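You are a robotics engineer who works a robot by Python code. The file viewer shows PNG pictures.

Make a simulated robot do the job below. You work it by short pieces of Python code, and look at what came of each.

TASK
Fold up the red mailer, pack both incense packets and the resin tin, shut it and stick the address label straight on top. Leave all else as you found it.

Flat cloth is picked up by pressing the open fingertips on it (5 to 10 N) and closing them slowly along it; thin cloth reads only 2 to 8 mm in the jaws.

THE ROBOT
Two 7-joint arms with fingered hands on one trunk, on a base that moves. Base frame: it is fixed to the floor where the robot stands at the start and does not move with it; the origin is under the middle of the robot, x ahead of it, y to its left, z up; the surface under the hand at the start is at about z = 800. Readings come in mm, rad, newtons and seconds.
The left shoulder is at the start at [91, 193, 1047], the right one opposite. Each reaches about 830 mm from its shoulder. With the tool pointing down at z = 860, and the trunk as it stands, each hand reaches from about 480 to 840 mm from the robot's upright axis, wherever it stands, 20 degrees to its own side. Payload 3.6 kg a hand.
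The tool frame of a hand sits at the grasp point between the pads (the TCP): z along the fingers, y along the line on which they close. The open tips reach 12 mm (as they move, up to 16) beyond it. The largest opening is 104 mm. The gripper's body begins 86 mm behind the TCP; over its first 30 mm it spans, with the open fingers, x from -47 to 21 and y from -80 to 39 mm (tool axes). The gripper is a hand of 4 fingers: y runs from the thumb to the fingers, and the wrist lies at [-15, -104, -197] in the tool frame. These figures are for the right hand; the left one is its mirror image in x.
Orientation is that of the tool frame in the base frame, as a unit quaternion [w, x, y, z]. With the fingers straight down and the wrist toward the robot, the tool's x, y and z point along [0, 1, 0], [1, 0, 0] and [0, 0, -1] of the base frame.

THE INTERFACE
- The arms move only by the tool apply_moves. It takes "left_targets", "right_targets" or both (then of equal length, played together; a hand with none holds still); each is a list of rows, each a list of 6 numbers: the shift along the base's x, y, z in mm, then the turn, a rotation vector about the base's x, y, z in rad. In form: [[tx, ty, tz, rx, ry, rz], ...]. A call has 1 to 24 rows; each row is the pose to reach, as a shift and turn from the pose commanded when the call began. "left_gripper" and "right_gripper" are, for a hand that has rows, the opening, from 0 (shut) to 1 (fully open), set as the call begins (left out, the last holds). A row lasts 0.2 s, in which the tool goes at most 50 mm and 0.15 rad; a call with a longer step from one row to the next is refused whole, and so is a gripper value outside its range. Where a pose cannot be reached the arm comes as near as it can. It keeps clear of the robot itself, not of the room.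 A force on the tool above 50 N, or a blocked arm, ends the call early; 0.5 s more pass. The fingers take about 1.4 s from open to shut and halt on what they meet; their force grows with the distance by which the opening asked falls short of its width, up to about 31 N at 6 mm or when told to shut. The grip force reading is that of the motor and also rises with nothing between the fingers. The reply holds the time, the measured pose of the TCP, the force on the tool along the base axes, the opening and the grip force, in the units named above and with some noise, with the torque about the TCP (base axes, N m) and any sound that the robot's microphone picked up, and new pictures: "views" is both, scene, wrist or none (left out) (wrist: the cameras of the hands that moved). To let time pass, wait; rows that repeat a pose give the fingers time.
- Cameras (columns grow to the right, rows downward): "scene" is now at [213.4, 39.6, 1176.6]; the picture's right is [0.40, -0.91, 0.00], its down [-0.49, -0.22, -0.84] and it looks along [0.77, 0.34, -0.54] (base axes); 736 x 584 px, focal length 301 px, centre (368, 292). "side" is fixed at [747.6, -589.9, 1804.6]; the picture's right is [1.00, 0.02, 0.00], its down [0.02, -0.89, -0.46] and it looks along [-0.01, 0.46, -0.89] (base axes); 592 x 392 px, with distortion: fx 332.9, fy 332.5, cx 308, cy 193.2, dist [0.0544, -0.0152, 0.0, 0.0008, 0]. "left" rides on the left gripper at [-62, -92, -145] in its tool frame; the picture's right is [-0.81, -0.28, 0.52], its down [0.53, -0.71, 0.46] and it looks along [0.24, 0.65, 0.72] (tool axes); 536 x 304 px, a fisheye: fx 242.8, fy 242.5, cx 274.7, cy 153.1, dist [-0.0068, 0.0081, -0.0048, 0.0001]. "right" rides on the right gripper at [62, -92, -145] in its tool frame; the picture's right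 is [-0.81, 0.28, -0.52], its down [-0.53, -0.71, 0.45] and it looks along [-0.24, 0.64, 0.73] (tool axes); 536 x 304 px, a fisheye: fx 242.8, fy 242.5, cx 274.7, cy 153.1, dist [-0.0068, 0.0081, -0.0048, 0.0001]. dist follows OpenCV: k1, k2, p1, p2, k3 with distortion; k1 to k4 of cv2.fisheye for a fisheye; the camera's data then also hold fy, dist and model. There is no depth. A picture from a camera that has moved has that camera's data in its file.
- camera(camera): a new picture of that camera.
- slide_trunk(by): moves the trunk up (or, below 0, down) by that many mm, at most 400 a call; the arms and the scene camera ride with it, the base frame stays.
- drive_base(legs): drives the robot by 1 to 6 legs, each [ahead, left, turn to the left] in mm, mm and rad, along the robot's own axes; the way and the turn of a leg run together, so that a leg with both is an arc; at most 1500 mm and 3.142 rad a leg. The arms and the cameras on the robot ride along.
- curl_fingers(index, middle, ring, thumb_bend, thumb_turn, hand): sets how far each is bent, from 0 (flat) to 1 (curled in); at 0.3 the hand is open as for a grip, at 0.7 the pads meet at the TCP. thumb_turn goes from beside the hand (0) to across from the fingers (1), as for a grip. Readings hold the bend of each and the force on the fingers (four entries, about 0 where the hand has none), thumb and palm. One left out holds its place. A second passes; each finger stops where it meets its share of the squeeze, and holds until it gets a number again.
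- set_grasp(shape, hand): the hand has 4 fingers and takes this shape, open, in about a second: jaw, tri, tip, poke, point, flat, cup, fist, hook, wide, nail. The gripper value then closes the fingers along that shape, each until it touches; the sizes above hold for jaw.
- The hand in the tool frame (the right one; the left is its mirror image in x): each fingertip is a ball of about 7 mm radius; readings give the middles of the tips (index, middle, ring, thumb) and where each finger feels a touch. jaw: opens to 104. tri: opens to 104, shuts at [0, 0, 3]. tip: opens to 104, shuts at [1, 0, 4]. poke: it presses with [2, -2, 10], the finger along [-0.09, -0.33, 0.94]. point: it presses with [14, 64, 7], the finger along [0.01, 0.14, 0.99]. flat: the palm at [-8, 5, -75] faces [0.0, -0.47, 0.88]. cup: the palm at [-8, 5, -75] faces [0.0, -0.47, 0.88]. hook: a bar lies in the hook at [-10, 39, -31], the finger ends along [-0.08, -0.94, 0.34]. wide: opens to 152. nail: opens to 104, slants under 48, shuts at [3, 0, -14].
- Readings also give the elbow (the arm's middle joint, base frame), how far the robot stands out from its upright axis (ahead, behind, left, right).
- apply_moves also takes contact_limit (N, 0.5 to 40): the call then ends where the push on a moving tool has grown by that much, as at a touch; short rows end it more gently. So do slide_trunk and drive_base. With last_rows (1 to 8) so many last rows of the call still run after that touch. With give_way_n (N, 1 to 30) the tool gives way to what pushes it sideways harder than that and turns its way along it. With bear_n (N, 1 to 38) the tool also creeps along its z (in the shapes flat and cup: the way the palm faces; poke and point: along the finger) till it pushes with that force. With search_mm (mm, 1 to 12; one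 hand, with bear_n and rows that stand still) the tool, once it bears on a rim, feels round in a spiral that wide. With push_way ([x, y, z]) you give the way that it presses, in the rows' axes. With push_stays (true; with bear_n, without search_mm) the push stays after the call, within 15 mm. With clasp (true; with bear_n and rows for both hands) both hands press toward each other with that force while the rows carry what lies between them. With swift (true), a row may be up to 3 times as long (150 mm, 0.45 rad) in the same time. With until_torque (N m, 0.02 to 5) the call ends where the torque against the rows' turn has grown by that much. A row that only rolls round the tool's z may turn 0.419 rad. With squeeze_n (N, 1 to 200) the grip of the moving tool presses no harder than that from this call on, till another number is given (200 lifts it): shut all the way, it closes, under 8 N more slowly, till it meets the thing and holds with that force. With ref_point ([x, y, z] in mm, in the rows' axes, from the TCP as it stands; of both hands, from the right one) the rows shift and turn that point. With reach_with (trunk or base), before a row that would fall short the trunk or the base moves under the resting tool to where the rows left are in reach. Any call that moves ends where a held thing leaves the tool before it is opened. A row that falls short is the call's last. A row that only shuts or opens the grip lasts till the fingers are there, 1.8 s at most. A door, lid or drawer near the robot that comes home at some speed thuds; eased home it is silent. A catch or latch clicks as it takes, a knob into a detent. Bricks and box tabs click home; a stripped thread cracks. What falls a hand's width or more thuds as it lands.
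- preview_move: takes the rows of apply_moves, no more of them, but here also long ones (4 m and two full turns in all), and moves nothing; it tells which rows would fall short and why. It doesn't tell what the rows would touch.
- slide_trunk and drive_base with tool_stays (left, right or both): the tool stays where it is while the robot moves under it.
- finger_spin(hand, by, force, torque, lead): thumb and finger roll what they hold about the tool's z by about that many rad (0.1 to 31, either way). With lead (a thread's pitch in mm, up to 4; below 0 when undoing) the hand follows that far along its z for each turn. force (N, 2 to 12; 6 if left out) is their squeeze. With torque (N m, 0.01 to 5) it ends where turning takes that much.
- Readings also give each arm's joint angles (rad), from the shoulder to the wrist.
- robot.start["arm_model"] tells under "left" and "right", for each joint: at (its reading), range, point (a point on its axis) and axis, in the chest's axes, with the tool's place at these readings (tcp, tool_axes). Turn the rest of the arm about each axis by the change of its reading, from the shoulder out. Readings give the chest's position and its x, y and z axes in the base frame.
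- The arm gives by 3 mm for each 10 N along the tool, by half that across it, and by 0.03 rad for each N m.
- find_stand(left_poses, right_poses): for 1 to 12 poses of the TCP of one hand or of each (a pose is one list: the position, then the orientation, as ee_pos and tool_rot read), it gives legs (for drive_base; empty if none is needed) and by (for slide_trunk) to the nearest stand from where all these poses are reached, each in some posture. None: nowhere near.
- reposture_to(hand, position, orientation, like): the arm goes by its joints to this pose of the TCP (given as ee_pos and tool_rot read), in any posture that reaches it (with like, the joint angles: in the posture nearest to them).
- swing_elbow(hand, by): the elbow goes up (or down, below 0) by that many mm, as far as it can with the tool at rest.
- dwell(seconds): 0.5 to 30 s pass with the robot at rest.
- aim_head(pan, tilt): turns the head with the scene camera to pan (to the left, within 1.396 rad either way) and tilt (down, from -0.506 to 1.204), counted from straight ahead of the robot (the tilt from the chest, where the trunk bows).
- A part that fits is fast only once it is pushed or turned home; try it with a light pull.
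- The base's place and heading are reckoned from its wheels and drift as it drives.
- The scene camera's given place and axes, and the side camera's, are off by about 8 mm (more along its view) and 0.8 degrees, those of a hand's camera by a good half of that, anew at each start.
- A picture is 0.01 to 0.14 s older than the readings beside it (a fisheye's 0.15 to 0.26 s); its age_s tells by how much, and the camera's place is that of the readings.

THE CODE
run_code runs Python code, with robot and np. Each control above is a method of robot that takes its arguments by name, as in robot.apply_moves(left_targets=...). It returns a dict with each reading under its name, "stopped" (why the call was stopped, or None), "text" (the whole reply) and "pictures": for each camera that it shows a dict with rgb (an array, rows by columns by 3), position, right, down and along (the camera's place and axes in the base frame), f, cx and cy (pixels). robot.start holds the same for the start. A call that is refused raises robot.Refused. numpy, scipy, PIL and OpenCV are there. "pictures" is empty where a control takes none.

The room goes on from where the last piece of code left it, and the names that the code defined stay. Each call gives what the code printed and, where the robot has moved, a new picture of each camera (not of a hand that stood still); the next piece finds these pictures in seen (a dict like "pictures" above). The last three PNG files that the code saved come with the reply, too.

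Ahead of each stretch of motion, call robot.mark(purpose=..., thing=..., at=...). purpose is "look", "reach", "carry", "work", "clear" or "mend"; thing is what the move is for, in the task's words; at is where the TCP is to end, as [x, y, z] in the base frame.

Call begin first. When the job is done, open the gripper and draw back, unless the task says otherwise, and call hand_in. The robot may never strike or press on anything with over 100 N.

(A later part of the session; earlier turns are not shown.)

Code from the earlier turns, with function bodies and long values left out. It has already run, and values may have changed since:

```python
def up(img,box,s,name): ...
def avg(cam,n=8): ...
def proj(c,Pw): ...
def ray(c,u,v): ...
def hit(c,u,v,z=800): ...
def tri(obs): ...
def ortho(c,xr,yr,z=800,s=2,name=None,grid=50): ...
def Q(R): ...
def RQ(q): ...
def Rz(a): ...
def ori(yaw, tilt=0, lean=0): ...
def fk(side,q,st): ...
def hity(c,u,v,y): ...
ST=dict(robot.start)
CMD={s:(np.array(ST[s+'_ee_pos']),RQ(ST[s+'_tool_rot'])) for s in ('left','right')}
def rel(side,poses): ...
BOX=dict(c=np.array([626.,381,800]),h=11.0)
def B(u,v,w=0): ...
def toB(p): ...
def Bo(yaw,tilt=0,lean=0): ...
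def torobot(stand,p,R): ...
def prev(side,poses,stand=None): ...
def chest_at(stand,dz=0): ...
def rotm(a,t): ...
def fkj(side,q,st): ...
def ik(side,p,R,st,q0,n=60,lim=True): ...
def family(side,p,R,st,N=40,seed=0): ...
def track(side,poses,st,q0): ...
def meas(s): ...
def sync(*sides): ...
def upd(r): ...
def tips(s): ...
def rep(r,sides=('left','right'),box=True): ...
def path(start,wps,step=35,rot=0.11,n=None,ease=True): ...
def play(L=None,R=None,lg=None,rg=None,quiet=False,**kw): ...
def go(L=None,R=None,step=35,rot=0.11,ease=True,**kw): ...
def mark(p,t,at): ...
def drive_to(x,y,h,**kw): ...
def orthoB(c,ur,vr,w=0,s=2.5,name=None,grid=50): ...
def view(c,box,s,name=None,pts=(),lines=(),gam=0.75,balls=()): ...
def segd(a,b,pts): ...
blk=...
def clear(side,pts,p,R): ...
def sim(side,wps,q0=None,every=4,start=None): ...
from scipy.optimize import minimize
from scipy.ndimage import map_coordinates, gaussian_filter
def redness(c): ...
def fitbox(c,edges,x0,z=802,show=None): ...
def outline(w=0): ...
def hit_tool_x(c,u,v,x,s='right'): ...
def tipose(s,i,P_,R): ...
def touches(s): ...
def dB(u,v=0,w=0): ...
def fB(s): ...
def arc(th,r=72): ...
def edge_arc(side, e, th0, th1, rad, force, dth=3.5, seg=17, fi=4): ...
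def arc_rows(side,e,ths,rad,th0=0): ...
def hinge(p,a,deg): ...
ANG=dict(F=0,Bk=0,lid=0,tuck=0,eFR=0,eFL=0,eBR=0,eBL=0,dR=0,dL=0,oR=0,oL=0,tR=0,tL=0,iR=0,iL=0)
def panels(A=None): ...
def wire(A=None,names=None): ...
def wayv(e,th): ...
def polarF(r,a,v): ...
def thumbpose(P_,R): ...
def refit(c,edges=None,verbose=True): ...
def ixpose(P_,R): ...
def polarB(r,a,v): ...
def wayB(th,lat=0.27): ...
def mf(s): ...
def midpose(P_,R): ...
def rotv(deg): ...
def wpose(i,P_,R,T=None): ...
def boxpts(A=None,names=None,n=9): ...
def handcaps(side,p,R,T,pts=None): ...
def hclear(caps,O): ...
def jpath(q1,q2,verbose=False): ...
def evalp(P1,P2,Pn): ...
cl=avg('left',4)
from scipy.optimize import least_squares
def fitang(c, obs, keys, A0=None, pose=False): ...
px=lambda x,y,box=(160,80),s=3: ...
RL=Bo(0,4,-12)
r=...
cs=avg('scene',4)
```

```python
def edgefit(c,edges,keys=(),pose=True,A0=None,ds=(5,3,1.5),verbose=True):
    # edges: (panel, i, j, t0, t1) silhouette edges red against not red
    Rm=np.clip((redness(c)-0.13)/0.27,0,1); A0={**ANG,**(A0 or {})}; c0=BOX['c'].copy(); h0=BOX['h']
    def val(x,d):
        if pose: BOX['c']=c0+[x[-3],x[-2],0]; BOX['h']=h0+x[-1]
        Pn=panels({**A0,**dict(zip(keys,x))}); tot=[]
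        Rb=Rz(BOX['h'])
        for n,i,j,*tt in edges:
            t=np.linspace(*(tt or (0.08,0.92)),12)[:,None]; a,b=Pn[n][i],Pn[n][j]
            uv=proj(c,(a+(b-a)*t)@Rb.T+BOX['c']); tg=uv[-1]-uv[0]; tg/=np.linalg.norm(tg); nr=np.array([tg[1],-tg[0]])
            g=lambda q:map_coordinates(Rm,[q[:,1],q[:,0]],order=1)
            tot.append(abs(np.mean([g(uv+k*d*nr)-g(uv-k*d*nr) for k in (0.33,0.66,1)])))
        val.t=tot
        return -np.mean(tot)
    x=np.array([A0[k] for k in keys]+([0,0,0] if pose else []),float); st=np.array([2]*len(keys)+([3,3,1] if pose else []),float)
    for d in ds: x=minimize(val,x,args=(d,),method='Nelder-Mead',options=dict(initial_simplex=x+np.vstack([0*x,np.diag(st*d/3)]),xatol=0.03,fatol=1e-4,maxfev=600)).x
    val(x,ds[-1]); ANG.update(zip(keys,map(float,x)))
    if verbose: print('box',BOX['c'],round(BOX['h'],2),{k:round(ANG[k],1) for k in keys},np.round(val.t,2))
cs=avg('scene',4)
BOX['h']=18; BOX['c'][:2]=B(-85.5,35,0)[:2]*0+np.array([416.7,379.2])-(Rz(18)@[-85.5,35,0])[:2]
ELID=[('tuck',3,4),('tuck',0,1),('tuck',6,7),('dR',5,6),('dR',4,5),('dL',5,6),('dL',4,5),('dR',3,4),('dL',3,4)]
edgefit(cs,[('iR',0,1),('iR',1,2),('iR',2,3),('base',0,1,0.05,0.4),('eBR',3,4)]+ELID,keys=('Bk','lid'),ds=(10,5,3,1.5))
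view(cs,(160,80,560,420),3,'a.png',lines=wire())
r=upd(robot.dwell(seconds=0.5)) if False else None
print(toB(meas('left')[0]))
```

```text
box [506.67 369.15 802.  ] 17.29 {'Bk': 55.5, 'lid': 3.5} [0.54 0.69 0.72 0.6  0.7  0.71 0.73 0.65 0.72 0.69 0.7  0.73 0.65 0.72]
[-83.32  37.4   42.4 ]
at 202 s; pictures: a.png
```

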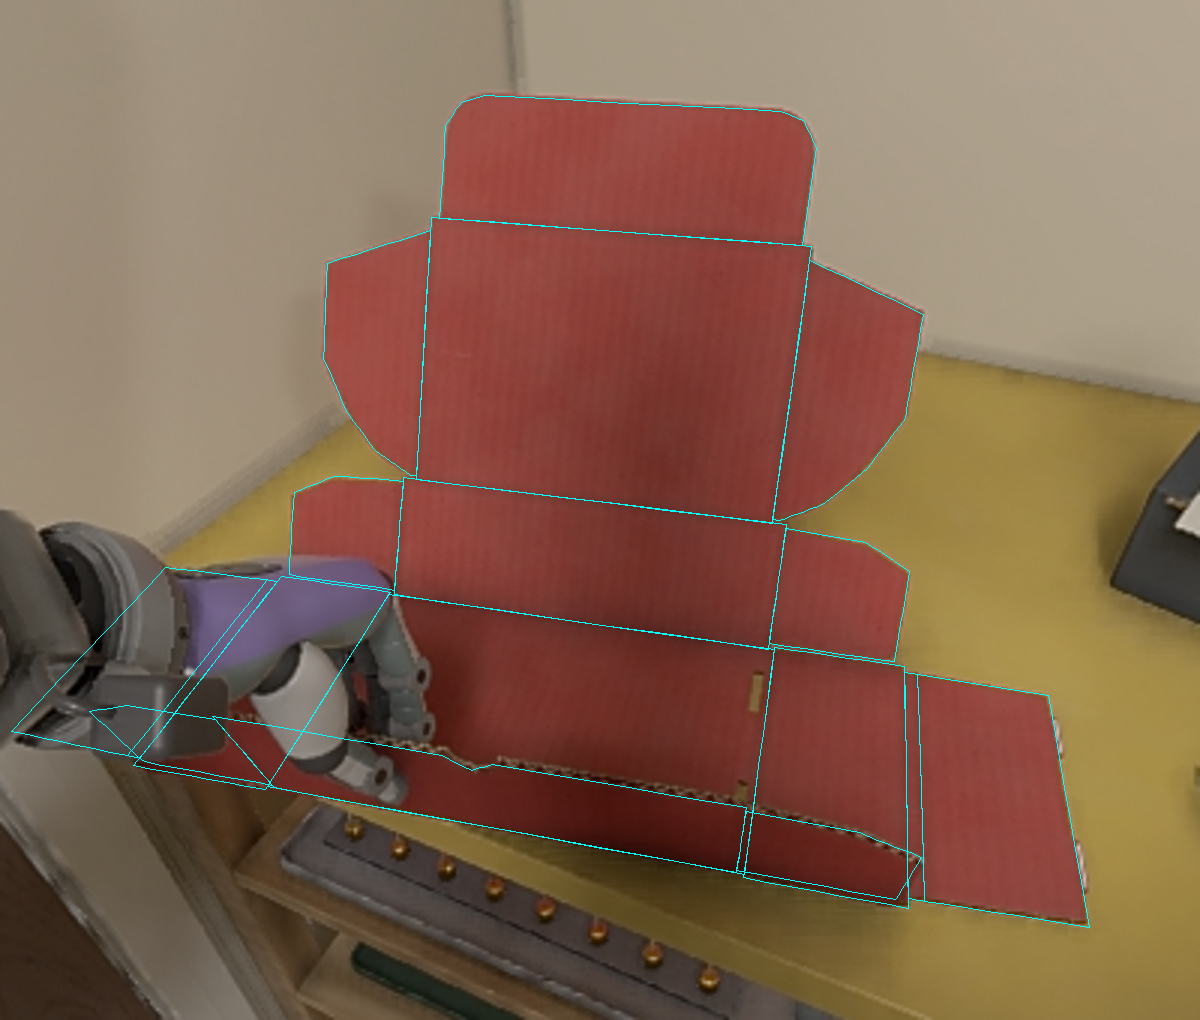

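```python
WT=np.array([[6.3,83,-14],[-10.7,84,-12],[-27.6,83,-14],[-0.6,-83.5,-13.]])
sv=(BOX['c'].copy(),BOX['h']); BOX['c']=np.array([545,350,802.]); BOX['h']=3
x,y,hd=ST['robot x, y, heading']
for back in (80,110):
    st=chest_at((x-back*np.cos(hd),y-back*np.sin(hd),np.degrees(hd)))
    print('back',back)
    q=np.array([2.04,1.49,-1.31,2.1,1.37,-0.35,0.17]); last=(np.array([620,80,990.]),ori(60,35,0))
    for nm,P_ in [('bstart',wpose(0,B(119,-175,30),Bo(60,-5))),('bend',wpose(0,B(42,-83,42),Bo(60,-5))),('mid',wpose(0,B(-30,-200,42),Bo(80,-5))),('fstart',wpose(2,B(-100,-172,35),Bo(85,-5))),('fend',wpose(0,B(-35,-80,35),Bo(95,-5))),('scoop',wpose(1,B(-40,-275,10),Bo(90,-5))),('up',wpose(1,B(0,-128,130),Bo(90,10))),('pinch',(B(0,-114,28),Bo(90,0)))]:
        pp=path(last,[P_]); T=track('right',pp,st,q); q,pts,ok=T[-1]; last=P_
        print(nm,all(t[2] for t in T),q,pts[3].round(0),clear('right',pts,*P_))
    P_=(B(-83,37,42),Bo(-3,4,-12)); q,pts,ok=ik('left',*P_,st,ST['left_joint angles']); print('left',ok,q,pts[3].round(0),clear('left',pts,*P_))
BOX['c'],BOX['h']=sv
```

```text
back 80
bstart True [ 2.09  0.95 -1.48  1.52  1.55 -1.02 -0.06] [ 445. -215. 1030.] {'card': 62, 'handle': 575, 'block': 50, 'wall': 519, 'table': 63}
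bend True [ 2.14  0.81 -1.52  1.74  1.35 -1.06  0.36] [ 459. -172. 1038.] {'card': 88, 'handle': 457, 'block': 148, 'wall': 424, 'table': 75}
mid True [ 2.1   1.22 -1.48  1.98  1.67 -1.05 -0.24] [ 405. -287. 1038.] {'card': 75, 'handle': 547, 'block': 159, 'wall': 543, 'table': 75}
fstart True [ 2.09  1.21 -1.5   2.3   1.51 -1.02  0.04] [ 406. -285. 1036.] {'card': 125, 'handle': 494, 'block': 253, 'wall': 508, 'table': 77}
fend True [ 2.1   0.8  -1.48  1.64  1.74 -1.09 -0.44] [ 459. -169. 1028.] {'card': 84, 'handle': 441, 'block': 165, 'wall': 419, 'table': 68}
scoop True [ 2.    1.41 -1.47  1.97  1.85 -1.04 -0.68] [ 364. -332. 1035.] {'card': 56, 'handle': 618, 'block': 155, 'wall': 616, 'table': 45}
up True [ 2.11  1.07 -1.36  1.76  1.95 -0.99 -0.54] [ 431. -247. 1040.] {'card': 77, 'handle': 498, 'block': 173, 'wall': 488, 'table': 128}
pinch True [ 2.1   0.7  -1.5   1.51  1.74 -0.97 -0.4 ] [ 465. -137. 1027.] {'card': 89, 'handle': 416, 'block': 155, 'wall': 379, 'table': 63}
left True [ 1.46  0.58 -0.59  1.8   1.   -1.4   0.33] [ 94. 481. 885.] {'card': 591, 'handle': 68, 'block': 371, 'wall': 59, 'table': 72}
back 110
bstart True [ 2.11  0.86 -1.5   1.35  1.6  -1.02 -0.15] [ 428. -202. 1032.] {'card': 71, 'handle': 575, 'block': 50, 'wall': 519, 'table': 63}
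bend True [ 2.17  0.75 -1.55  1.59  1.41 -1.03  0.27] [ 437. -166. 1042.] {'card': 111, 'handle': 457, 'block': 148, 'wall': 424, 'table': 75}
mid True [ 2.12  1.14 -1.5   1.85  1.7  -1.05 -0.29] [ 393. -280. 1039.] {'card': 80, 'handle': 547, 'block': 159, 'wall': 543, 'table': 75}
fstart True [ 2.12  1.15 -1.53  2.18  1.54 -1.01 -0.02] [ 391. -283. 1038.] {'card': 131, 'handle': 494, 'block': 253, 'wall': 508, 'table': 77}
fend True [ 2.11  0.73 -1.49  1.48  1.78 -1.1  -0.54] [ 437. -160. 1030.] {'card': 106, 'handle': 441, 'block': 165, 'wall': 419, 'table': 68}
scoop True [ 2.02  1.32 -1.48  1.86  1.86 -1.06 -0.71] [ 357. -327. 1032.] {'card': 58, 'handle': 618, 'block': 155, 'wall': 616, 'table': 45}
up True [ 2.12  0.98 -1.37  1.62  1.98 -1.01 -0.61] [ 415. -238. 1040.] {'card': 82, 'handle': 498, 'block': 173, 'wall': 488, 'table': 128}
pinch True [ 2.11  0.62 -1.51  1.33  1.8  -0.99 -0.51] [ 440. -125. 1028.] {'card': 114, 'handle': 416, 'block': 155, 'wall': 379, 'table': 63}
left True [ 1.52  0.53 -0.6   1.66  1.   -1.37  0.26] [ 87. 462. 893.] {'card': 591, 'handle': 74, 'block': 371, 'wall': 77, 'table': 72}
at 202 s; pictures: none, as the robot has not moved
```

```python
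pL=toB(meas('left')[0]); RLb=Rz(-BOX['h'])@meas('left')[1]
tgt=(np.array([545,350,802.])+Rz(3)@pL,Rz(2.5)@RLb)
mark('carry','the red mailer',tgt[0])
r=upd(robot.drive_base(legs=[[-85,0,0]],tool_stays='left')); sync('left','right'); rep(r); print(ST['robot x, y, heading'])
if not r['stopped']:
    r=go(L=[(tgt[0]+[0,0,0.5],tgt[1])],step=12,rot=0.04)
BOX['c']=np.array([545,350,802.]); BOX['h']=3
cs=avg('scene',4)
ANG.update(Bk=60,lid=-2)
EW2=[('iR',0,1),('iR',1,2),('iR',2,3),('eBR',3,4)]
edgefit(cs,EW2+ELID,keys=('Bk',),ds=(12,6,3,1.5))
view(cs,(160,80,660,440),2.4,'a.png',lines=wire()); print(toB(meas('left')[0]))
```

```text
left: t=204.7 p=[414.3 377.8 844.8] box=[-85.6  35.7  42.8] err=[0. 0. 0.] 0.000 F=[0.2, -0.1, 0.8] gap=0.3 g=14.2 ff=[6.5, 6.5, 0.7, 0.1, 13.4, 0.0]
     q=[1.344, 0.641, -0.534, 2.077, 0.813, -1.517, 0.66] elbow=[61.6, 485.2, 870.6]
     left_touch [[-4.5, 1.3, 3.7], [11.4, 0.3, 4.9], [27.5, -2.0, 1.6], [0.4, -2.7, 1.4]]
 right: t=204.7 p=[625.3  54.2 984.8] box=[  19.7 -336.   182.8] err=[0. 0. 0.] 0.000 F=[-0.3, -0.1, -0.2] gap=152.0 g=0.0 ff=[0.1, 0.0, 0.1, 0.0, 0.0, 0.0]
     q=[2.105, 1.41, -1.274, 1.967, -1.765, 0.721, -2.257] elbow=[360.9, -334.9, 1046.6]
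[-17.4, 30.7, 0.48]
  >> left joints allow a turn about the tool's z of: [1.92, -2.967]
 left: t=206.7 p=[461.1 384.3 846.2] box=[-39.   28.   44.2] err=[1.3 1.3 1.3] 0.007 F=[0.3, 0.7, -0.5] gap=0.3 g=13.5 ff=[9.4, 4.6, 0.0, 0.1, 13.9, 0.1]
     q=[1.463, 0.56, -0.565, 1.789, 0.997, -1.412, 0.298] elbow=[95.2, 478.7, 883.0]
     left_touch [[-6.9, 3.1, 4.2], [10.8, -2.1, 3.5], None, [-0.1, -3.8, 2.5]]
box [549.46 371.43 802.  ] 15.53 {'Bk': 55.5} [0.58 0.69 0.69 0.69 0.69 0.7  0.72 0.7  0.72 0.65 0.74 0.65 0.7 ]
[-81.69  36.06  44.2 ]
at 207 s; pictures: scene, right, left, side, a.png
```

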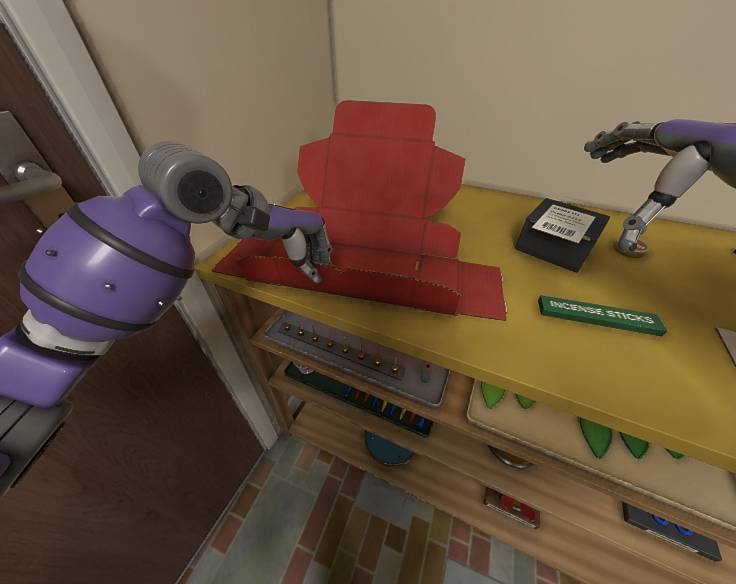

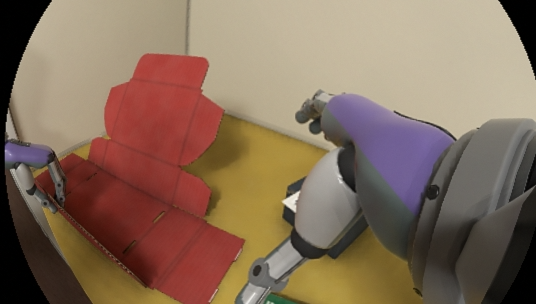

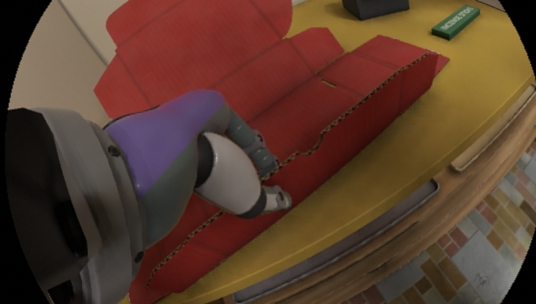

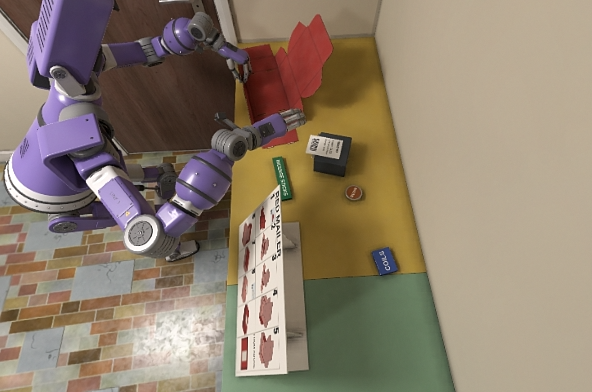

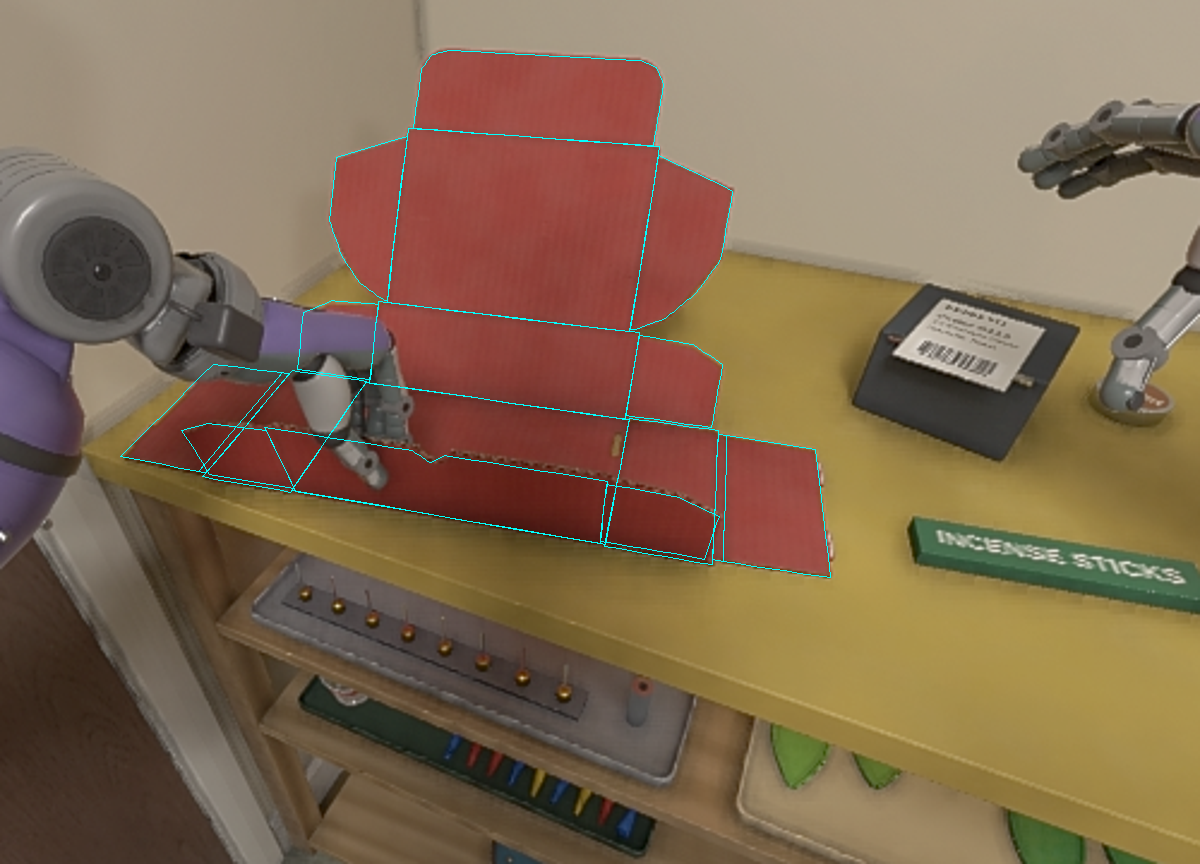

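```python
def earpt(which,side,r,s,e,beta,off=0):
    # point on an ear: which 'F'/'B', side -1 right/+1 left; off = distance off its outer face
    k=1 if which=='B' else -1; b=np.radians(beta); e=np.radians(e)
    a=np.array([k*np.cos(b),0,np.sin(b)]); n=np.array([-k*np.sin(b),0,np.cos(b)]); o=np.array([0,side,0.])
    d=np.cos(e)*o+np.sin(e)*n; m=-np.sin(e)*o+np.cos(e)*n
    return np.array([75*k,114*side,0])+s*a+r*d-off*m, m
def earpose(hand,which,side,r,s,e,beta,R,T,off=9.5,dw=0):
    P_,m=earpt(which,side,r,s,e,beta,off); mb=Rz(BOX['h'])@m
    proj_=np.array([(R@T[i])@mb for i in range(3)]); i=int(np.argmax(proj_))
    wgt=np.exp((proj_-proj_.max())/3); wgt/=wgt.sum()
    Tm=wgt@T[:3]; p=B(*(P_+[0,0,dw]))-R@Tm; p=p-mb*(proj_.max()-(R@Tm)@mb)
    return (p,R)
lab=np.array([[x_,y_,872] for x_ in np.linspace(735,850,8) for y_ in np.linspace(25,115,8)])
stk=np.array([np.array([620,50,818])*(1-t)+np.array([660,-100,818])*t+[d,d*.25,0] for t in np.linspace(0,1,12) for d in(-18,0,18)])
def check(side,poses,q,T,every=1,O=None):
    TT=track(side,poses,ST,q)
    for i,((q,pts,ok),(p,R)) in enumerate(zip(TT,poses)):
        if i%every==0 or not ok or i==len(poses)-1:
            hc=handcaps(side,p,R,T,pts); c=clear(side,pts,p,R)
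            print(i,ok,toB(p).round(0),'tips',[toB(p+R@t).round(0).tolist() for t in T[[0,2,3]]],'el',pts[3].round(0),{k:c[k] for k in (('card',) if side=='right' else ('handle','wall'))},'blk',hclear(hc,np.vstack([blk,lab])),'stk',hclear(hc,stk),'' if O is None else 'O %d'%hclear(hc,O))
    return q
EB_=[(-14,55,55,-3,30),(0,55,55,-3,30),(15,66,56,-3,28),(35,76,57,-4,26),(60,80,58,-4,26),(85,78,60,-5,28),(110,74,60,-5,28),(133,70,58,-5,28)]
wB=[earpose('right','B',-1,58,s,e,b,Bo(y_,t_),WT) for e,b,y_,t_,s in EB_]
q=check('right',wB,np.array([2.09,0.95,-1.48,1.52,1.55,-1.02,-0.06]),WT,O=boxpts(names=['dR','lid']))
```

```text
0 True [  68. -240.    1.] tips [[111.0, -168.0, 11.0], [139.0, -187.0, 11.0], [21.0, -308.0, 19.0]] el [ 459. -141. 1014.] {'card': 81} blk 35 stk 20 O 52
1 True [  57. -244.    9.] tips [[100.0, -172.0, 19.0], [128.0, -191.0, 19.0], [10.0, -312.0, 27.0]] el [ 458. -156. 1018.] {'card': 75} blk 38 stk 12 O 55
2 True [  40. -245.   18.] tips [[81.0, -172.0, 28.0], [109.0, -191.0, 28.0], [-6.0, -314.0, 36.0]] el [ 454. -172. 1023.] {'card': 71} blk 47 stk 16 O 60
3 True [  16. -241.   23.] tips [[57.0, -167.0, 31.0], [85.0, -185.0, 31.0], [-28.0, -310.0, 42.0]] el [ 452. -185. 1027.] {'card': 74} blk 66 stk 23 O 66
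4 True [  -4. -226.   25.] tips [[35.0, -151.0, 34.0], [63.0, -169.0, 34.0], [-48.0, -296.0, 44.0]] el [ 450. -189. 1029.] {'card': 80} blk 91 stk 34 O 69
5 True [ -12. -204.   33.] tips [[24.0, -129.0, 39.0], [54.0, -146.0, 39.0], [-53.0, -276.0, 53.0]] el [ 455. -175. 1033.] {'card': 89} blk 115 stk 56 O 65
6 True [ -17. -176.   37.] tips [[20.0, -100.0, 44.0], [49.0, -117.0, 44.0], [-57.0, -248.0, 57.0]] el [ 459. -156. 1035.] {'card': 91} blk 140 stk 83 O 59
7 True [ -22. -144.   37.] tips [[17.0, -69.0, 44.0], [46.0, -87.0, 44.0], [-65.0, -214.0, 58.0]] el [ 462. -134. 1037.] {'card': 96} blk 164 stk 115 O 61
at 207 s; pictures: none, as the robot has not moved
```

```python
BP=boxpts()[::2]
q1=np.array(ST['right_joint angles']); P1=meas('right')
def flipq(P2):
    g=q1.copy(); g[4]+=np.pi; g[5]=-g[5]; g[6]+=np.pi
    T2=track('right',path(P1,[P2],step=30,rot=0.1,ease=False),ST,g); return T2[-1][0],T2[-1][2]
for tip,yaw,tl in [((110,-215,130),48,25),((110,-205,110),50,15),((110,-200,90),52,5),((110,-195,70),55,-3)]:
    P2=wpose(0,B(*tip),Bo(yaw,tl,0)); q2,ok=flipq(P2); print(tip,P2[0].round(0),ok,q2,jpath(q1,q2))
```

```text
(110, -215, 130) [688. 129. 884.] True [ 1.95  1.06 -1.31  1.52  1.77 -0.56 -0.36] {'dev': 172, 'card': np.float64(22.0), 'blk': np.float64(11.0), 'box': np.float64(57.0), 'zmin': 884, 'L': 592}
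(110, -205, 110) [684. 131. 877.] True [ 2.02  0.98 -1.33  1.43  1.72 -0.78 -0.33] {'dev': 195, 'card': np.float64(33.0), 'blk': np.float64(11.0), 'box': np.float64(45.0), 'zmin': 877, 'L': 657}
(110, -200, 90) [684. 130. 871.] True [ 2.08  0.87 -1.35  1.3   1.69 -0.98 -0.34] {'dev': 220, 'card': np.float64(38.0), 'blk': np.float64(10.0), 'box': np.float64(38.0), 'zmin': 871, 'L': 721}
(110, -195, 70) [686. 132. 862.] True [ 2.12  0.76 -1.38  1.14  1.69 -1.13 -0.42] {'dev': 240, 'card': np.float64(39.0), 'blk': np.float64(8.0), 'box': np.float64(18.0), 'zmin': 862, 'L': 771}
at 207 s; pictures: none, as the robot has not moved
```

```python
for pos,yaw,tl,ln in [((640,100,975),55,38,0),((660,120,975),58,35,0),((650,110,960),55,35,5),((665,130,970),58,30,3),((640,100,985),52,42,3)]:
    P2=(np.array(pos,float),ori(yaw,tl,ln)); q2,ok=flipq(P2); print(pos,ok,q2,jpath(q1,q2))
```

```text
(640, 100, 975) True [ 2.04  1.34 -1.34  1.95  1.22 -0.38  0.36] {'dev': 160, 'card': np.float64(69.0), 'blk': np.float64(103.0), 'box': np.float64(138.0), 'zmin': 975, 'L': 433}
(660, 120, 975) True [ 2.06  1.22 -1.32  1.8   1.48 -0.45  0.08] {'dev': 176, 'card': np.float64(54.0), 'blk': np.float64(90.0), 'box': np.float64(130.0), 'zmin': 975, 'L': 494}
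(650, 110, 960) True [ 2.02  1.27 -1.33  1.82  1.55 -0.41  0.07] {'dev': 165, 'card': np.float64(50.0), 'blk': np.float64(83.0), 'box': np.float64(126.0), 'zmin': 960, 'L': 484}
(665, 130, 970) True [ 2.07  1.15 -1.29  1.69  1.6  -0.58 -0.02] {'dev': 193, 'card': np.float64(50.0), 'blk': np.float64(84.0), 'box': np.float64(111.0), 'zmin': 970, 'L': 552}
(640, 100, 985) True [ 2.02  1.36 -1.33  1.97  1.1  -0.3   0.52] {'dev': 145, 'card': np.float64(70.0), 'blk': np.float64(109.0), 'box': np.float64(141.0), 'zmin': 985, 'L': 392}
at 207 s; pictures: none, as the robot has not moved
```

```python
sync('left')
mark('work','hold the red mailer down',CMD['left'][0])
r=play(L=[CMD['left']]*3,lg=0.0,squeeze_n=25,bear_n=12,push_way=[0,0,-1],push_stays=True)
print(toB(meas('left')[0]))
P2=(np.array([640,100,980.]),ori(53,40,2)); q2,ok=flipq(P2); print(q2,jpath(q1,q2))
if not r['stopped']:
    mark('reach','back right ear of the red mailer',P2[0])
    try:
        r=upd(robot.reposture_to(hand='right',position=list(map(float,P2[0])),orientation=list(map(float,Q(P2[1]))),like=list(map(float,q2)))); sync('right'); rep(r)
    except robot.Refused as e: print('refused',e)
cs=avg('scene',4)
edgefit(cs,EW2+ELID,keys=('Bk',),ds=(6,3,1.5))
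view(cs,(160,80,660,440),2.4,'a.png',lines=wire()); print(toB(meas('left')[0]))
```

```text
>> left joints allow a turn about the tool's z of: [1.92, -2.967]
 left: t=207.8 p=[461.6 384.1 844.2] box=[-81.3  35.7  42.2] err=[0. 0. 0.] 0.000 F=[-0.1, 0.9, 11.6] gap=0.3 g=24.7 ff=[18.1, 13.3, 0.0, 0.0, 27.5, 0.1]
     q=[1.45, 0.564, -0.565, 1.792, 0.99, -1.396, 0.295] elbow=[94.1, 476.2, 880.7]
     left_mean force [0.01, 0.29, 7.67]
     left_still pressing with 12
     left_touch [[-4.1, 1.8, 2.7], [4.1, 0.3, 6.3], None, [-2.7, -3.3, 3.2]]
[-81.26  35.73  42.2 ]
[ 2.04  1.34 -1.33  1.96  1.16 -0.35  0.45] {'dev': 153, 'card': np.float64(69.0), 'blk': np.float64(106.0), 'box': np.float64(139.0), 'zmin': 980, 'L': 414}
 left: t=211.6 p=[461.3 383.6 843.8] box=[-81.7  35.3  41.8] err=[-0.3 -0.5 -0.4] 0.002 F=[-1.2, -2.1, 11.9] gap=0.3 g=25.2 ff=[15.7, 11.8, 0.0, 0.1, 26.7, 0.1]
     q=[1.443, 0.564, -0.565, 1.791, 0.988, -1.391, 0.293] elbow=[96.0, 476.5, 882.8]
     left_still pressing with 12
     left_touch [[-6.8, 3.3, 4.0], [8.3, -1.3, 4.8], None, [0.2, -1.7, 2.2]]
 right: t=211.6 p=[639.2  99.4 979.9] box=[  13.6 -286.1  177.9] err=[0. 0. 0.] 0.000 F=[0.2, -0.9, 0.1] gap=152.0 g=0.1 ff=[0.1, 0.0, 0.0, 0.0, 0.0, 0.1]
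     q=[1.916, 1.337, -1.21, 1.96, 1.157, -0.37, 0.426] elbow=[373.3, -317.8, 1030.1]
box [549.64 368.21 802.  ] 14.69 {'Bk': 55.4} [0.57 0.68 0.7  0.69 0.7  0.7  0.72 0.71 0.72 0.64 0.74 0.65 0.7 ]
[-81.55  37.29  41.8 ]
at 212 s; pictures: scene, right, side, a.png
```

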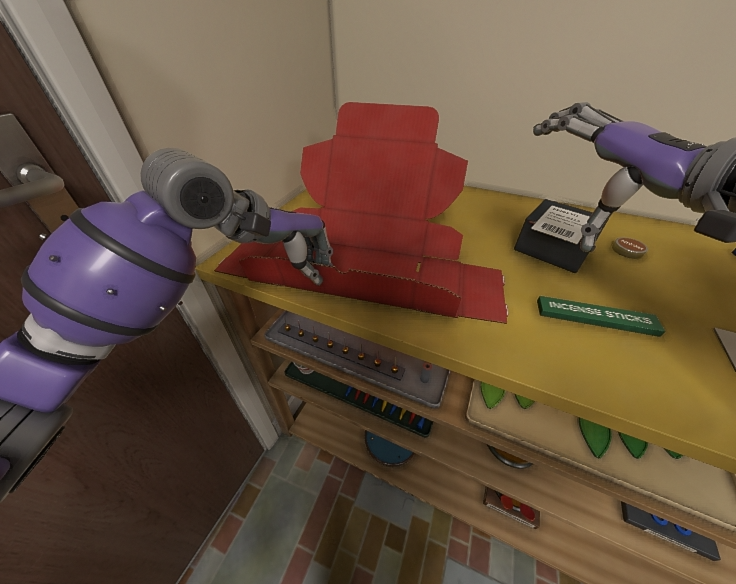

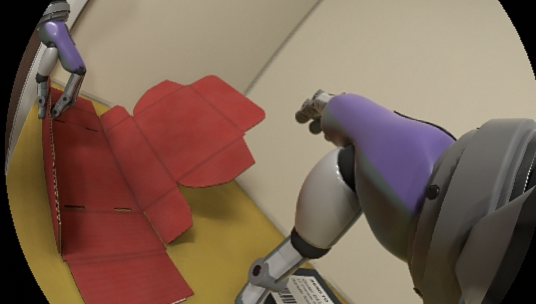

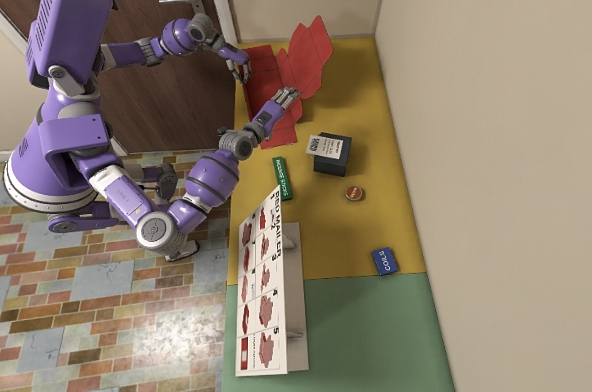

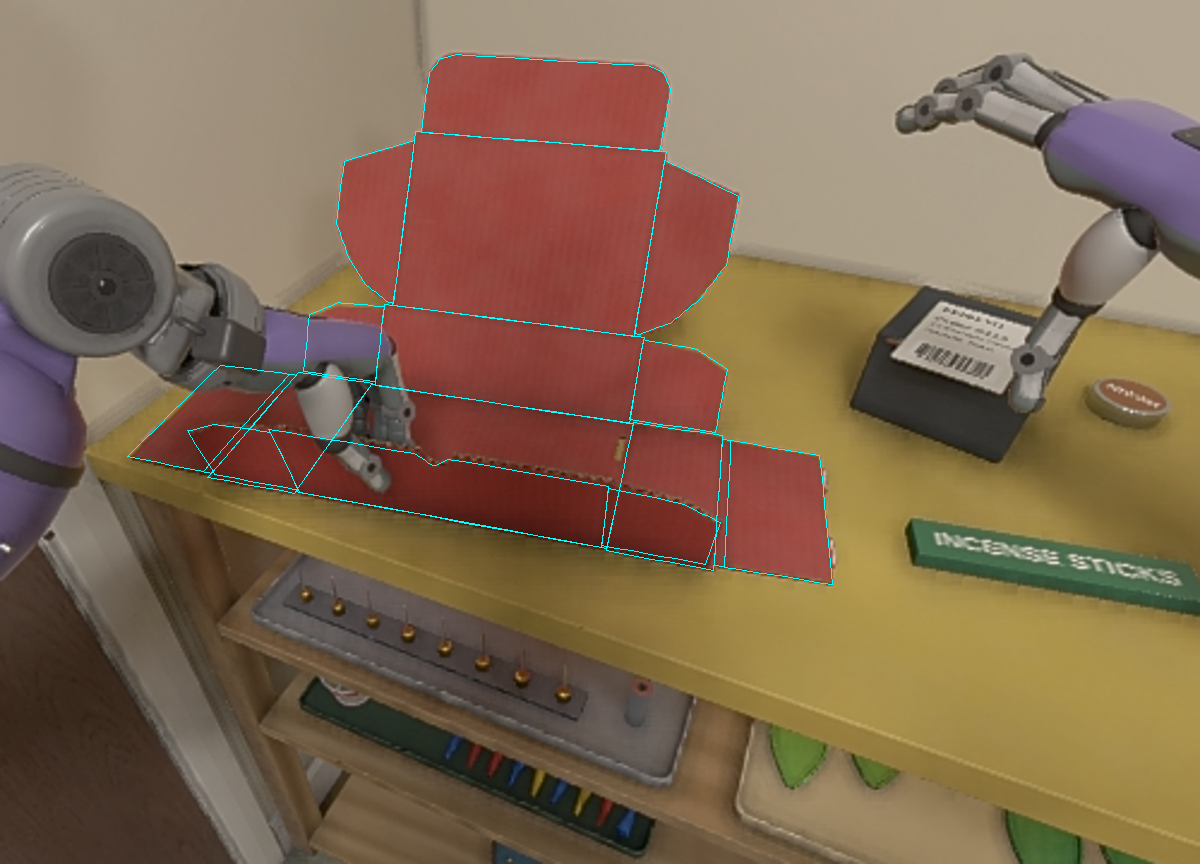

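```python
cr=avg('right',6)
view(cr,(10,50,290,304),4,'a.png',lines=wire())
cd=avg('side',6); view(cd,(220,0,380,180),6,'b.png',lines=[np.array(l)+[8,13,0] for l in wire()])
```

```text
at 212 s; pictures: a.png, b.png
```

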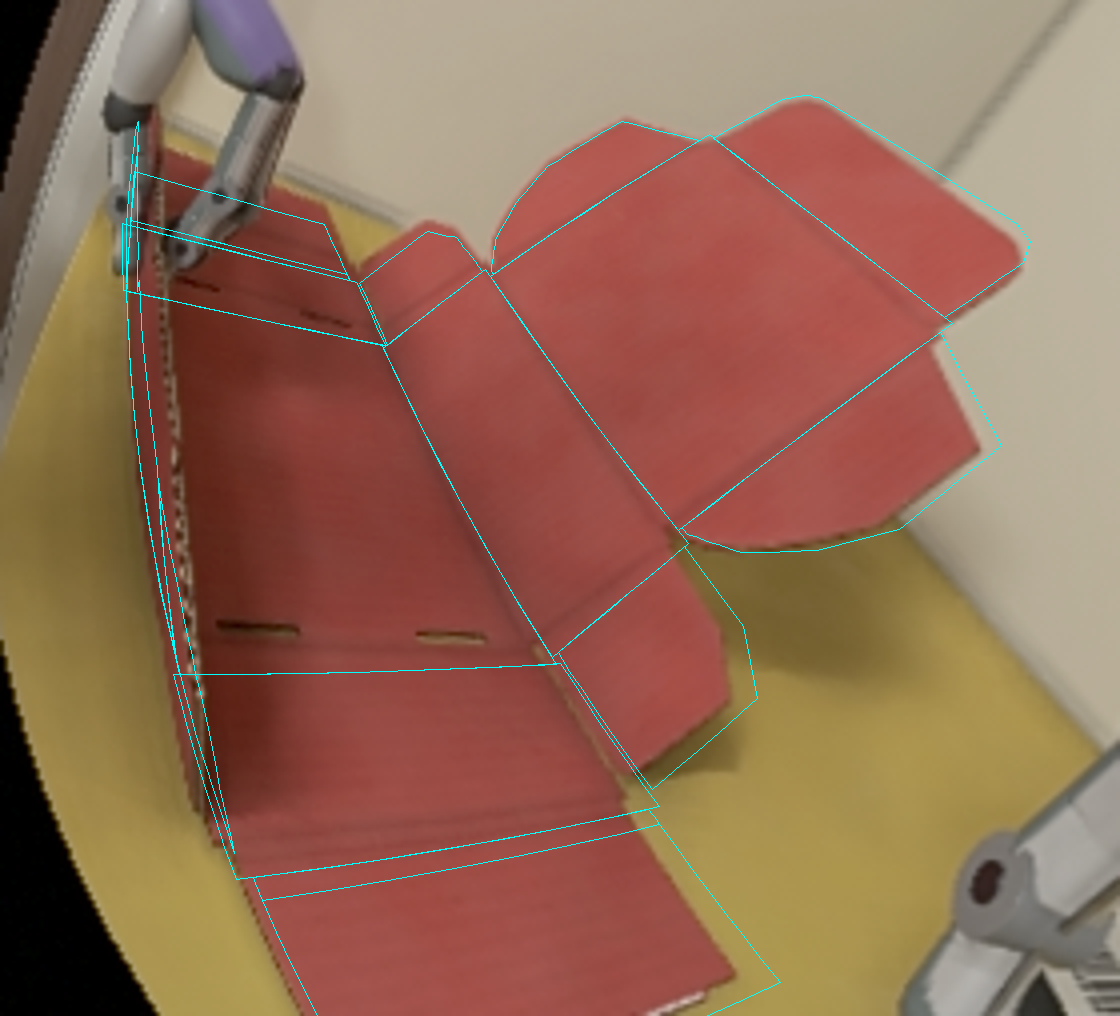

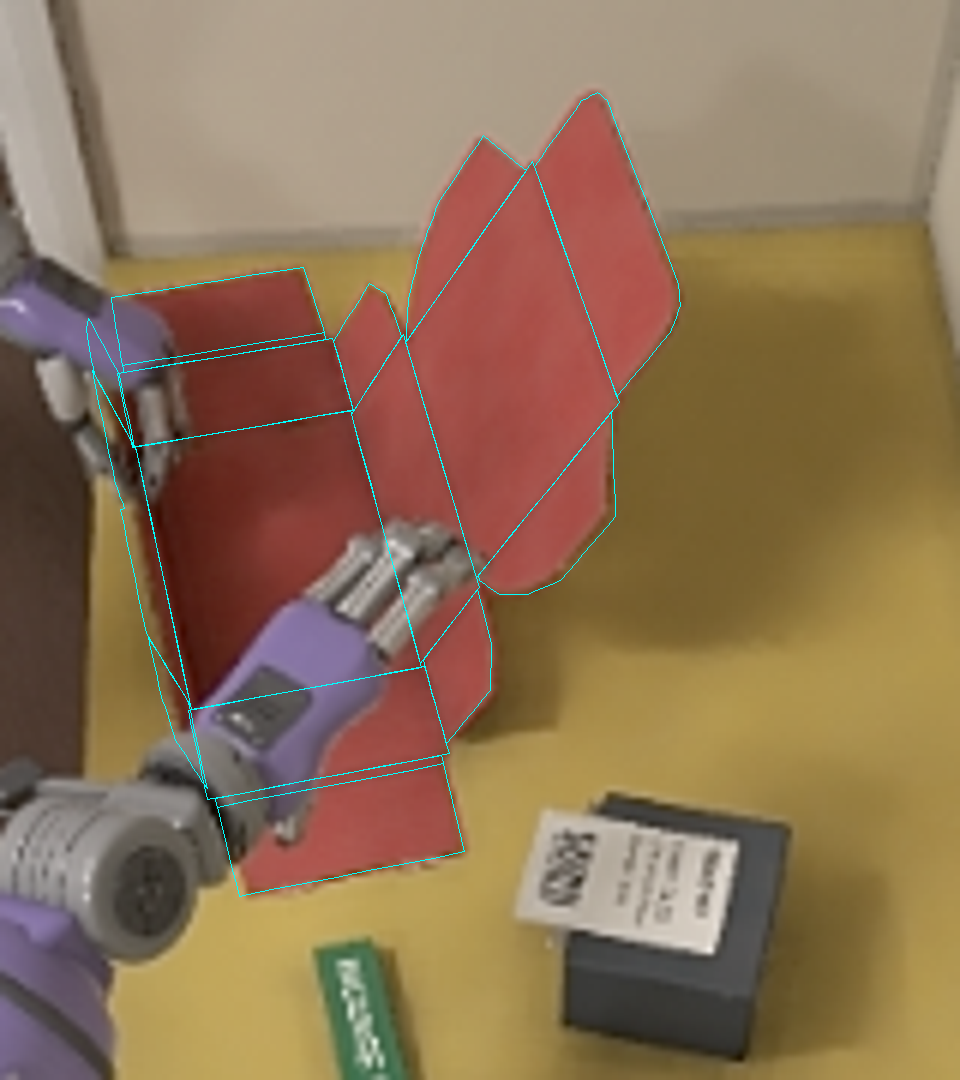

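```python
ANG.update(F=81)
EB_=[(-13,55,55,-5,40),(0,55,55,-5,38),(12,62,56,-5,35),(35,67,57,-5,32),(60,68,58,-5,30)]
wB=[earpose('right','B',-1,56,s,e,b,Bo(y_,t_),WT) for e,b,y_,t_,s in EB_]
app=[wpose(0,B(110,-218,120),Bo(50,14),WT),wpose(0,B(120,-198,48),Bo(55,-4),WT),wB[0]]
q=check('right',path(CMD['right'],app+wB[1:]),ST['right_joint angles'],WT,every=2,O=boxpts(names=['dR','lid']))
```

```text
0 True [  27. -284.  164.] tips [[68.0, -241.0, 225.0], [90.0, -267.0, 224.0], [-30.0, -332.0, 125.0]] el [ 382. -311. 1033.] {'card': 60} blk 118 stk 99 O 143
2 True [  44. -284.  134.] tips [[88.0, -234.0, 186.0], [111.0, -258.0, 186.0], [-13.0, -340.0, 106.0]] el [ 401. -287. 1030.] {'card': 40} blk 94 stk 80 O 106
4 True [  61. -283.   98.] tips [[106.0, -222.0, 137.0], [132.0, -245.0, 137.0], [6.0, -345.0, 85.0]] el [ 425. -249. 1027.] {'card': 29} blk 67 stk 59 O 67
6 True [  72. -278.   64.] tips [[117.0, -209.0, 85.0], [144.0, -230.0, 85.0], [21.0, -345.0, 69.0]] el [ 447. -198. 1030.] {'card': 49} blk 44 stk 46 O 48
8 True [  78. -256.   25.] tips [[121.0, -183.0, 33.0], [148.0, -203.0, 33.0], [31.0, -323.0, 45.0]] el [ 459. -143. 1027.] {'card': 78} blk 31 stk 28 O 47
10 True [  43. -243.   27.] tips [[85.0, -170.0, 34.0], [113.0, -189.0, 34.0], [-2.0, -312.0, 47.0]] el [ 455. -167. 1029.] {'card': 77} blk 50 stk 25 O 54
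12 True [   6. -225.   37.] tips [[46.0, -150.0, 44.0], [74.0, -168.0, 44.0], [-36.0, -295.0, 58.0]] el [ 452. -183. 1034.] {'card': 84} blk 89 stk 42 O 56
at 212 s; pictures: none, as the robot has not moved
```

```python
app=[wpose(0,B(98,-205,135),Bo(47,10),WT),wpose(0,B(120,-196,50),Bo(54,-4),WT),wB[0]]
pp=path(CMD['right'],app+wB[1:]); T=track('right',pp,ST,ST['right_joint angles'])
print(min(clear('right',t[1],*p_)['card'] for t,p_ in zip(T,pp)),min(hclear(handcaps('right',*p_,WT),boxpts(names=['dR'])) for p_ in pp))
mark('reach','back right ear of the red mailer',wB[0][0])
r=go(R=app,step=30,rot=0.09)
if not r['stopped']:
    mark('work','fold the back right ear',wB[-1][0])
    r=go(R=wB[1:],step=12)
print([toB(t).round(0) for t in tips('right')],ST['left_contact_force'])
cs=avg('scene',4); view(cs,(260,150,600,400),3.4,'a.png',lines=wire({'Bk':68,'eBR':60},names=['base','Bk','eBR','iR','oR']))
```

```text
55 44
  >> right joints allow a turn about the tool's z of: [2.269, -0.524]
 right: t=214.4 p=[680.7 157.9 815. ] box=[  73.5 -236.7   13. ] err=[ 0.3  1.9 -0.4] 0.011 F=[2.0, -0.8, 0.9] gap=151.6 g=0.1 ff=[1.7, 0.0, 0.1, 0.1, 0.0, 0.1]
     q=[2.08, 0.684, -1.436, 1.093, 1.672, -1.059, -0.384] elbow=[462.6, -134.9, 1017.1]
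     right_touch [[14.3, 67.7, -42.6], None, None, None]
  >> right joints allow a turn about the tool's z of: [2.967, -1.222]
 right: t=216.4 p=[613.9 153.6 839. ] box=[   7.7 -223.9   37. ] err=[ 1.   1.2 -0.5] 0.008 F=[0.0, -0.1, -1.6] gap=151.7 g=0.0 ff=[1.0, 0.0, 0.1, 0.0, 0.1, 0.1]
     q=[2.103, 0.84, -1.435, 1.497, 1.581, -1.084, -0.143] elbow=[452.2, -181.8, 1027.9]
     right_touch [[14.5, 81.1, -31.0], None, None, None]
[array([  47., -151.,   44.]), array([  62., -158.,   42.]), array([  77., -168.,   46.]), array([ -36., -293.,   60.])] [-1.5, -1.9, 12.0]
at 216 s; pictures: scene, right, side, a.png
```

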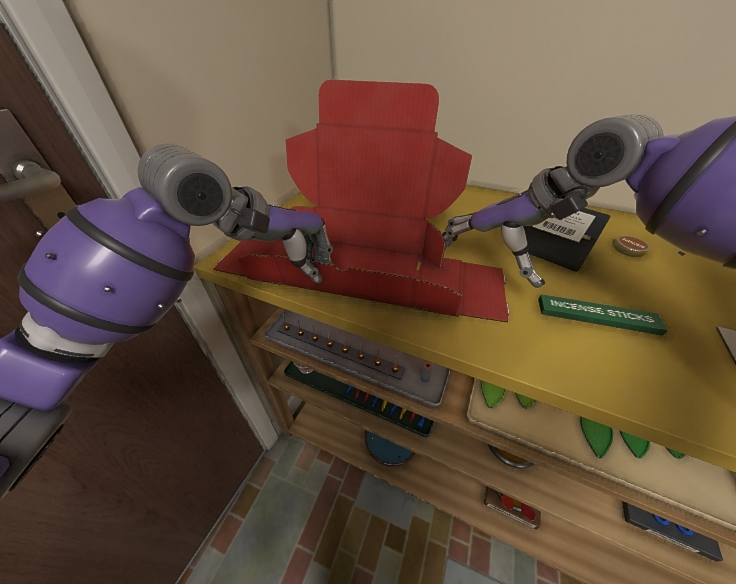

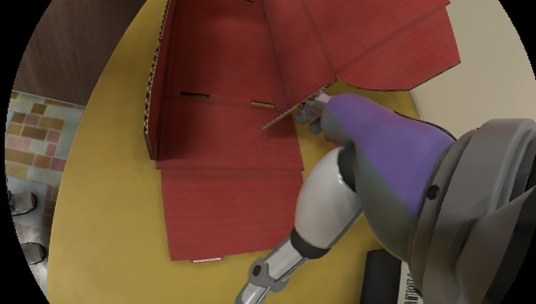

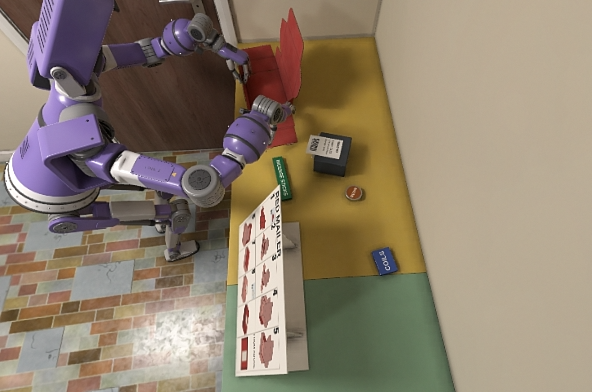

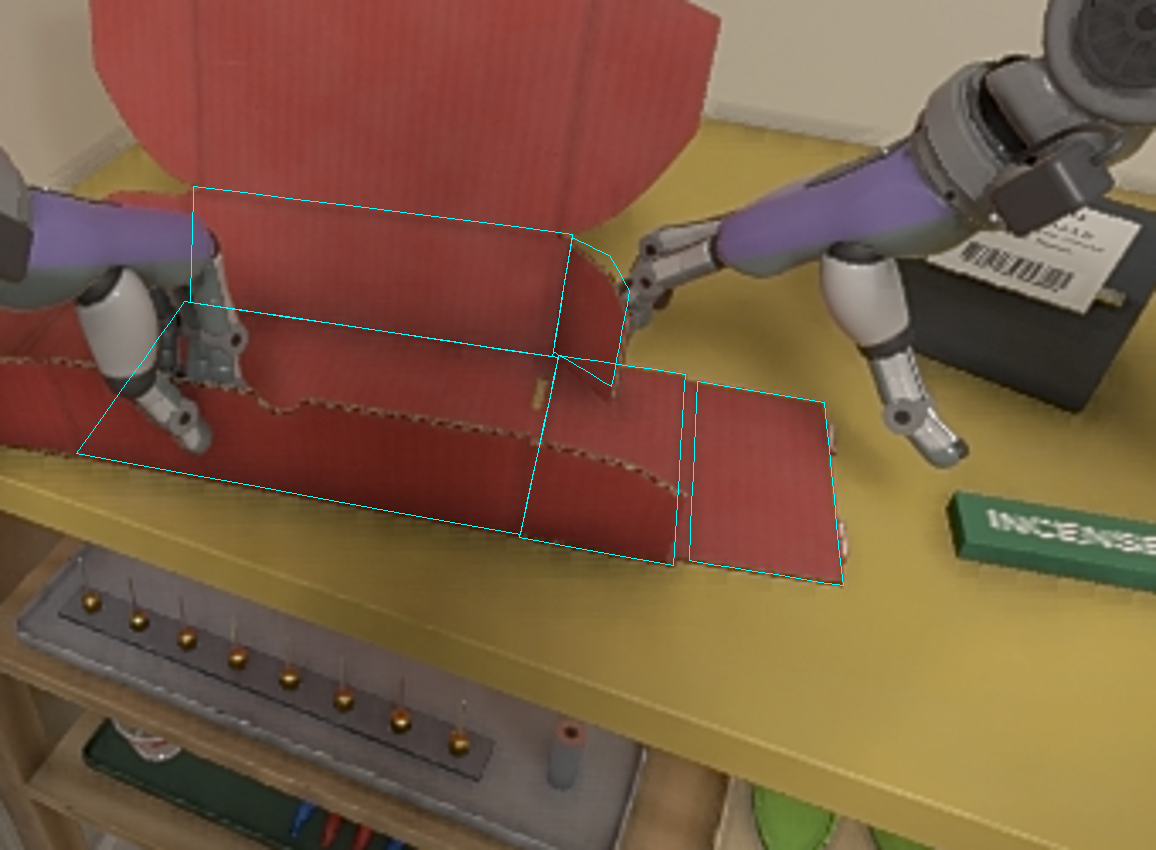

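```python
EB2=[(80,72,59,-5,29),(100,70,60,-5,28),(118,66,59,-5,28),(134,62,57,-5,28)]
wB2=[earpose('right','B',-1,54,s,e,b,Bo(y_,t_),WT) for e,b,y_,t_,s in EB2]
mark('work','fold the back right ear',wB2[-1][0])
r=go(R=wB2,step=13)
print([toB(t).round(0) for t in tips('right')],ST['left_contact_force'])
cs=avg('scene',4); view(cs,(260,80,600,400),3,'a.png',lines=wire({'Bk':62,'eBR':134},names=['base','Bk','eBR','iR','oR','lid']))
```

```text
>> right joints allow a turn about the tool's z of: [2.618, -1.222]
 right: t=218.4 p=[574.9 225.5 843.3] box=[ -11.7 -144.5   41.3] err=[0.4 1.  0.9] 0.007 F=[0.1, -1.4, 0.1] gap=151.0 g=0.1 ff=[0.0, 0.0, 0.6, 0.0, 0.1, 0.1]
     q=[2.129, 0.681, -1.466, 1.524, 1.478, -1.072, 0.077] elbow=[461.7, -131.9, 1032.4]
     right_touch [None, None, [-32.6, 89.5, -10.8], None]
[array([ 29., -70.,  49.]), array([ 43., -81.,  48.]), array([ 57., -89.,  51.]), array([ -56., -213.,   63.])] [-1.1, -3.0, 12.0]
at 218 s; pictures: scene, right, side, a.png
```

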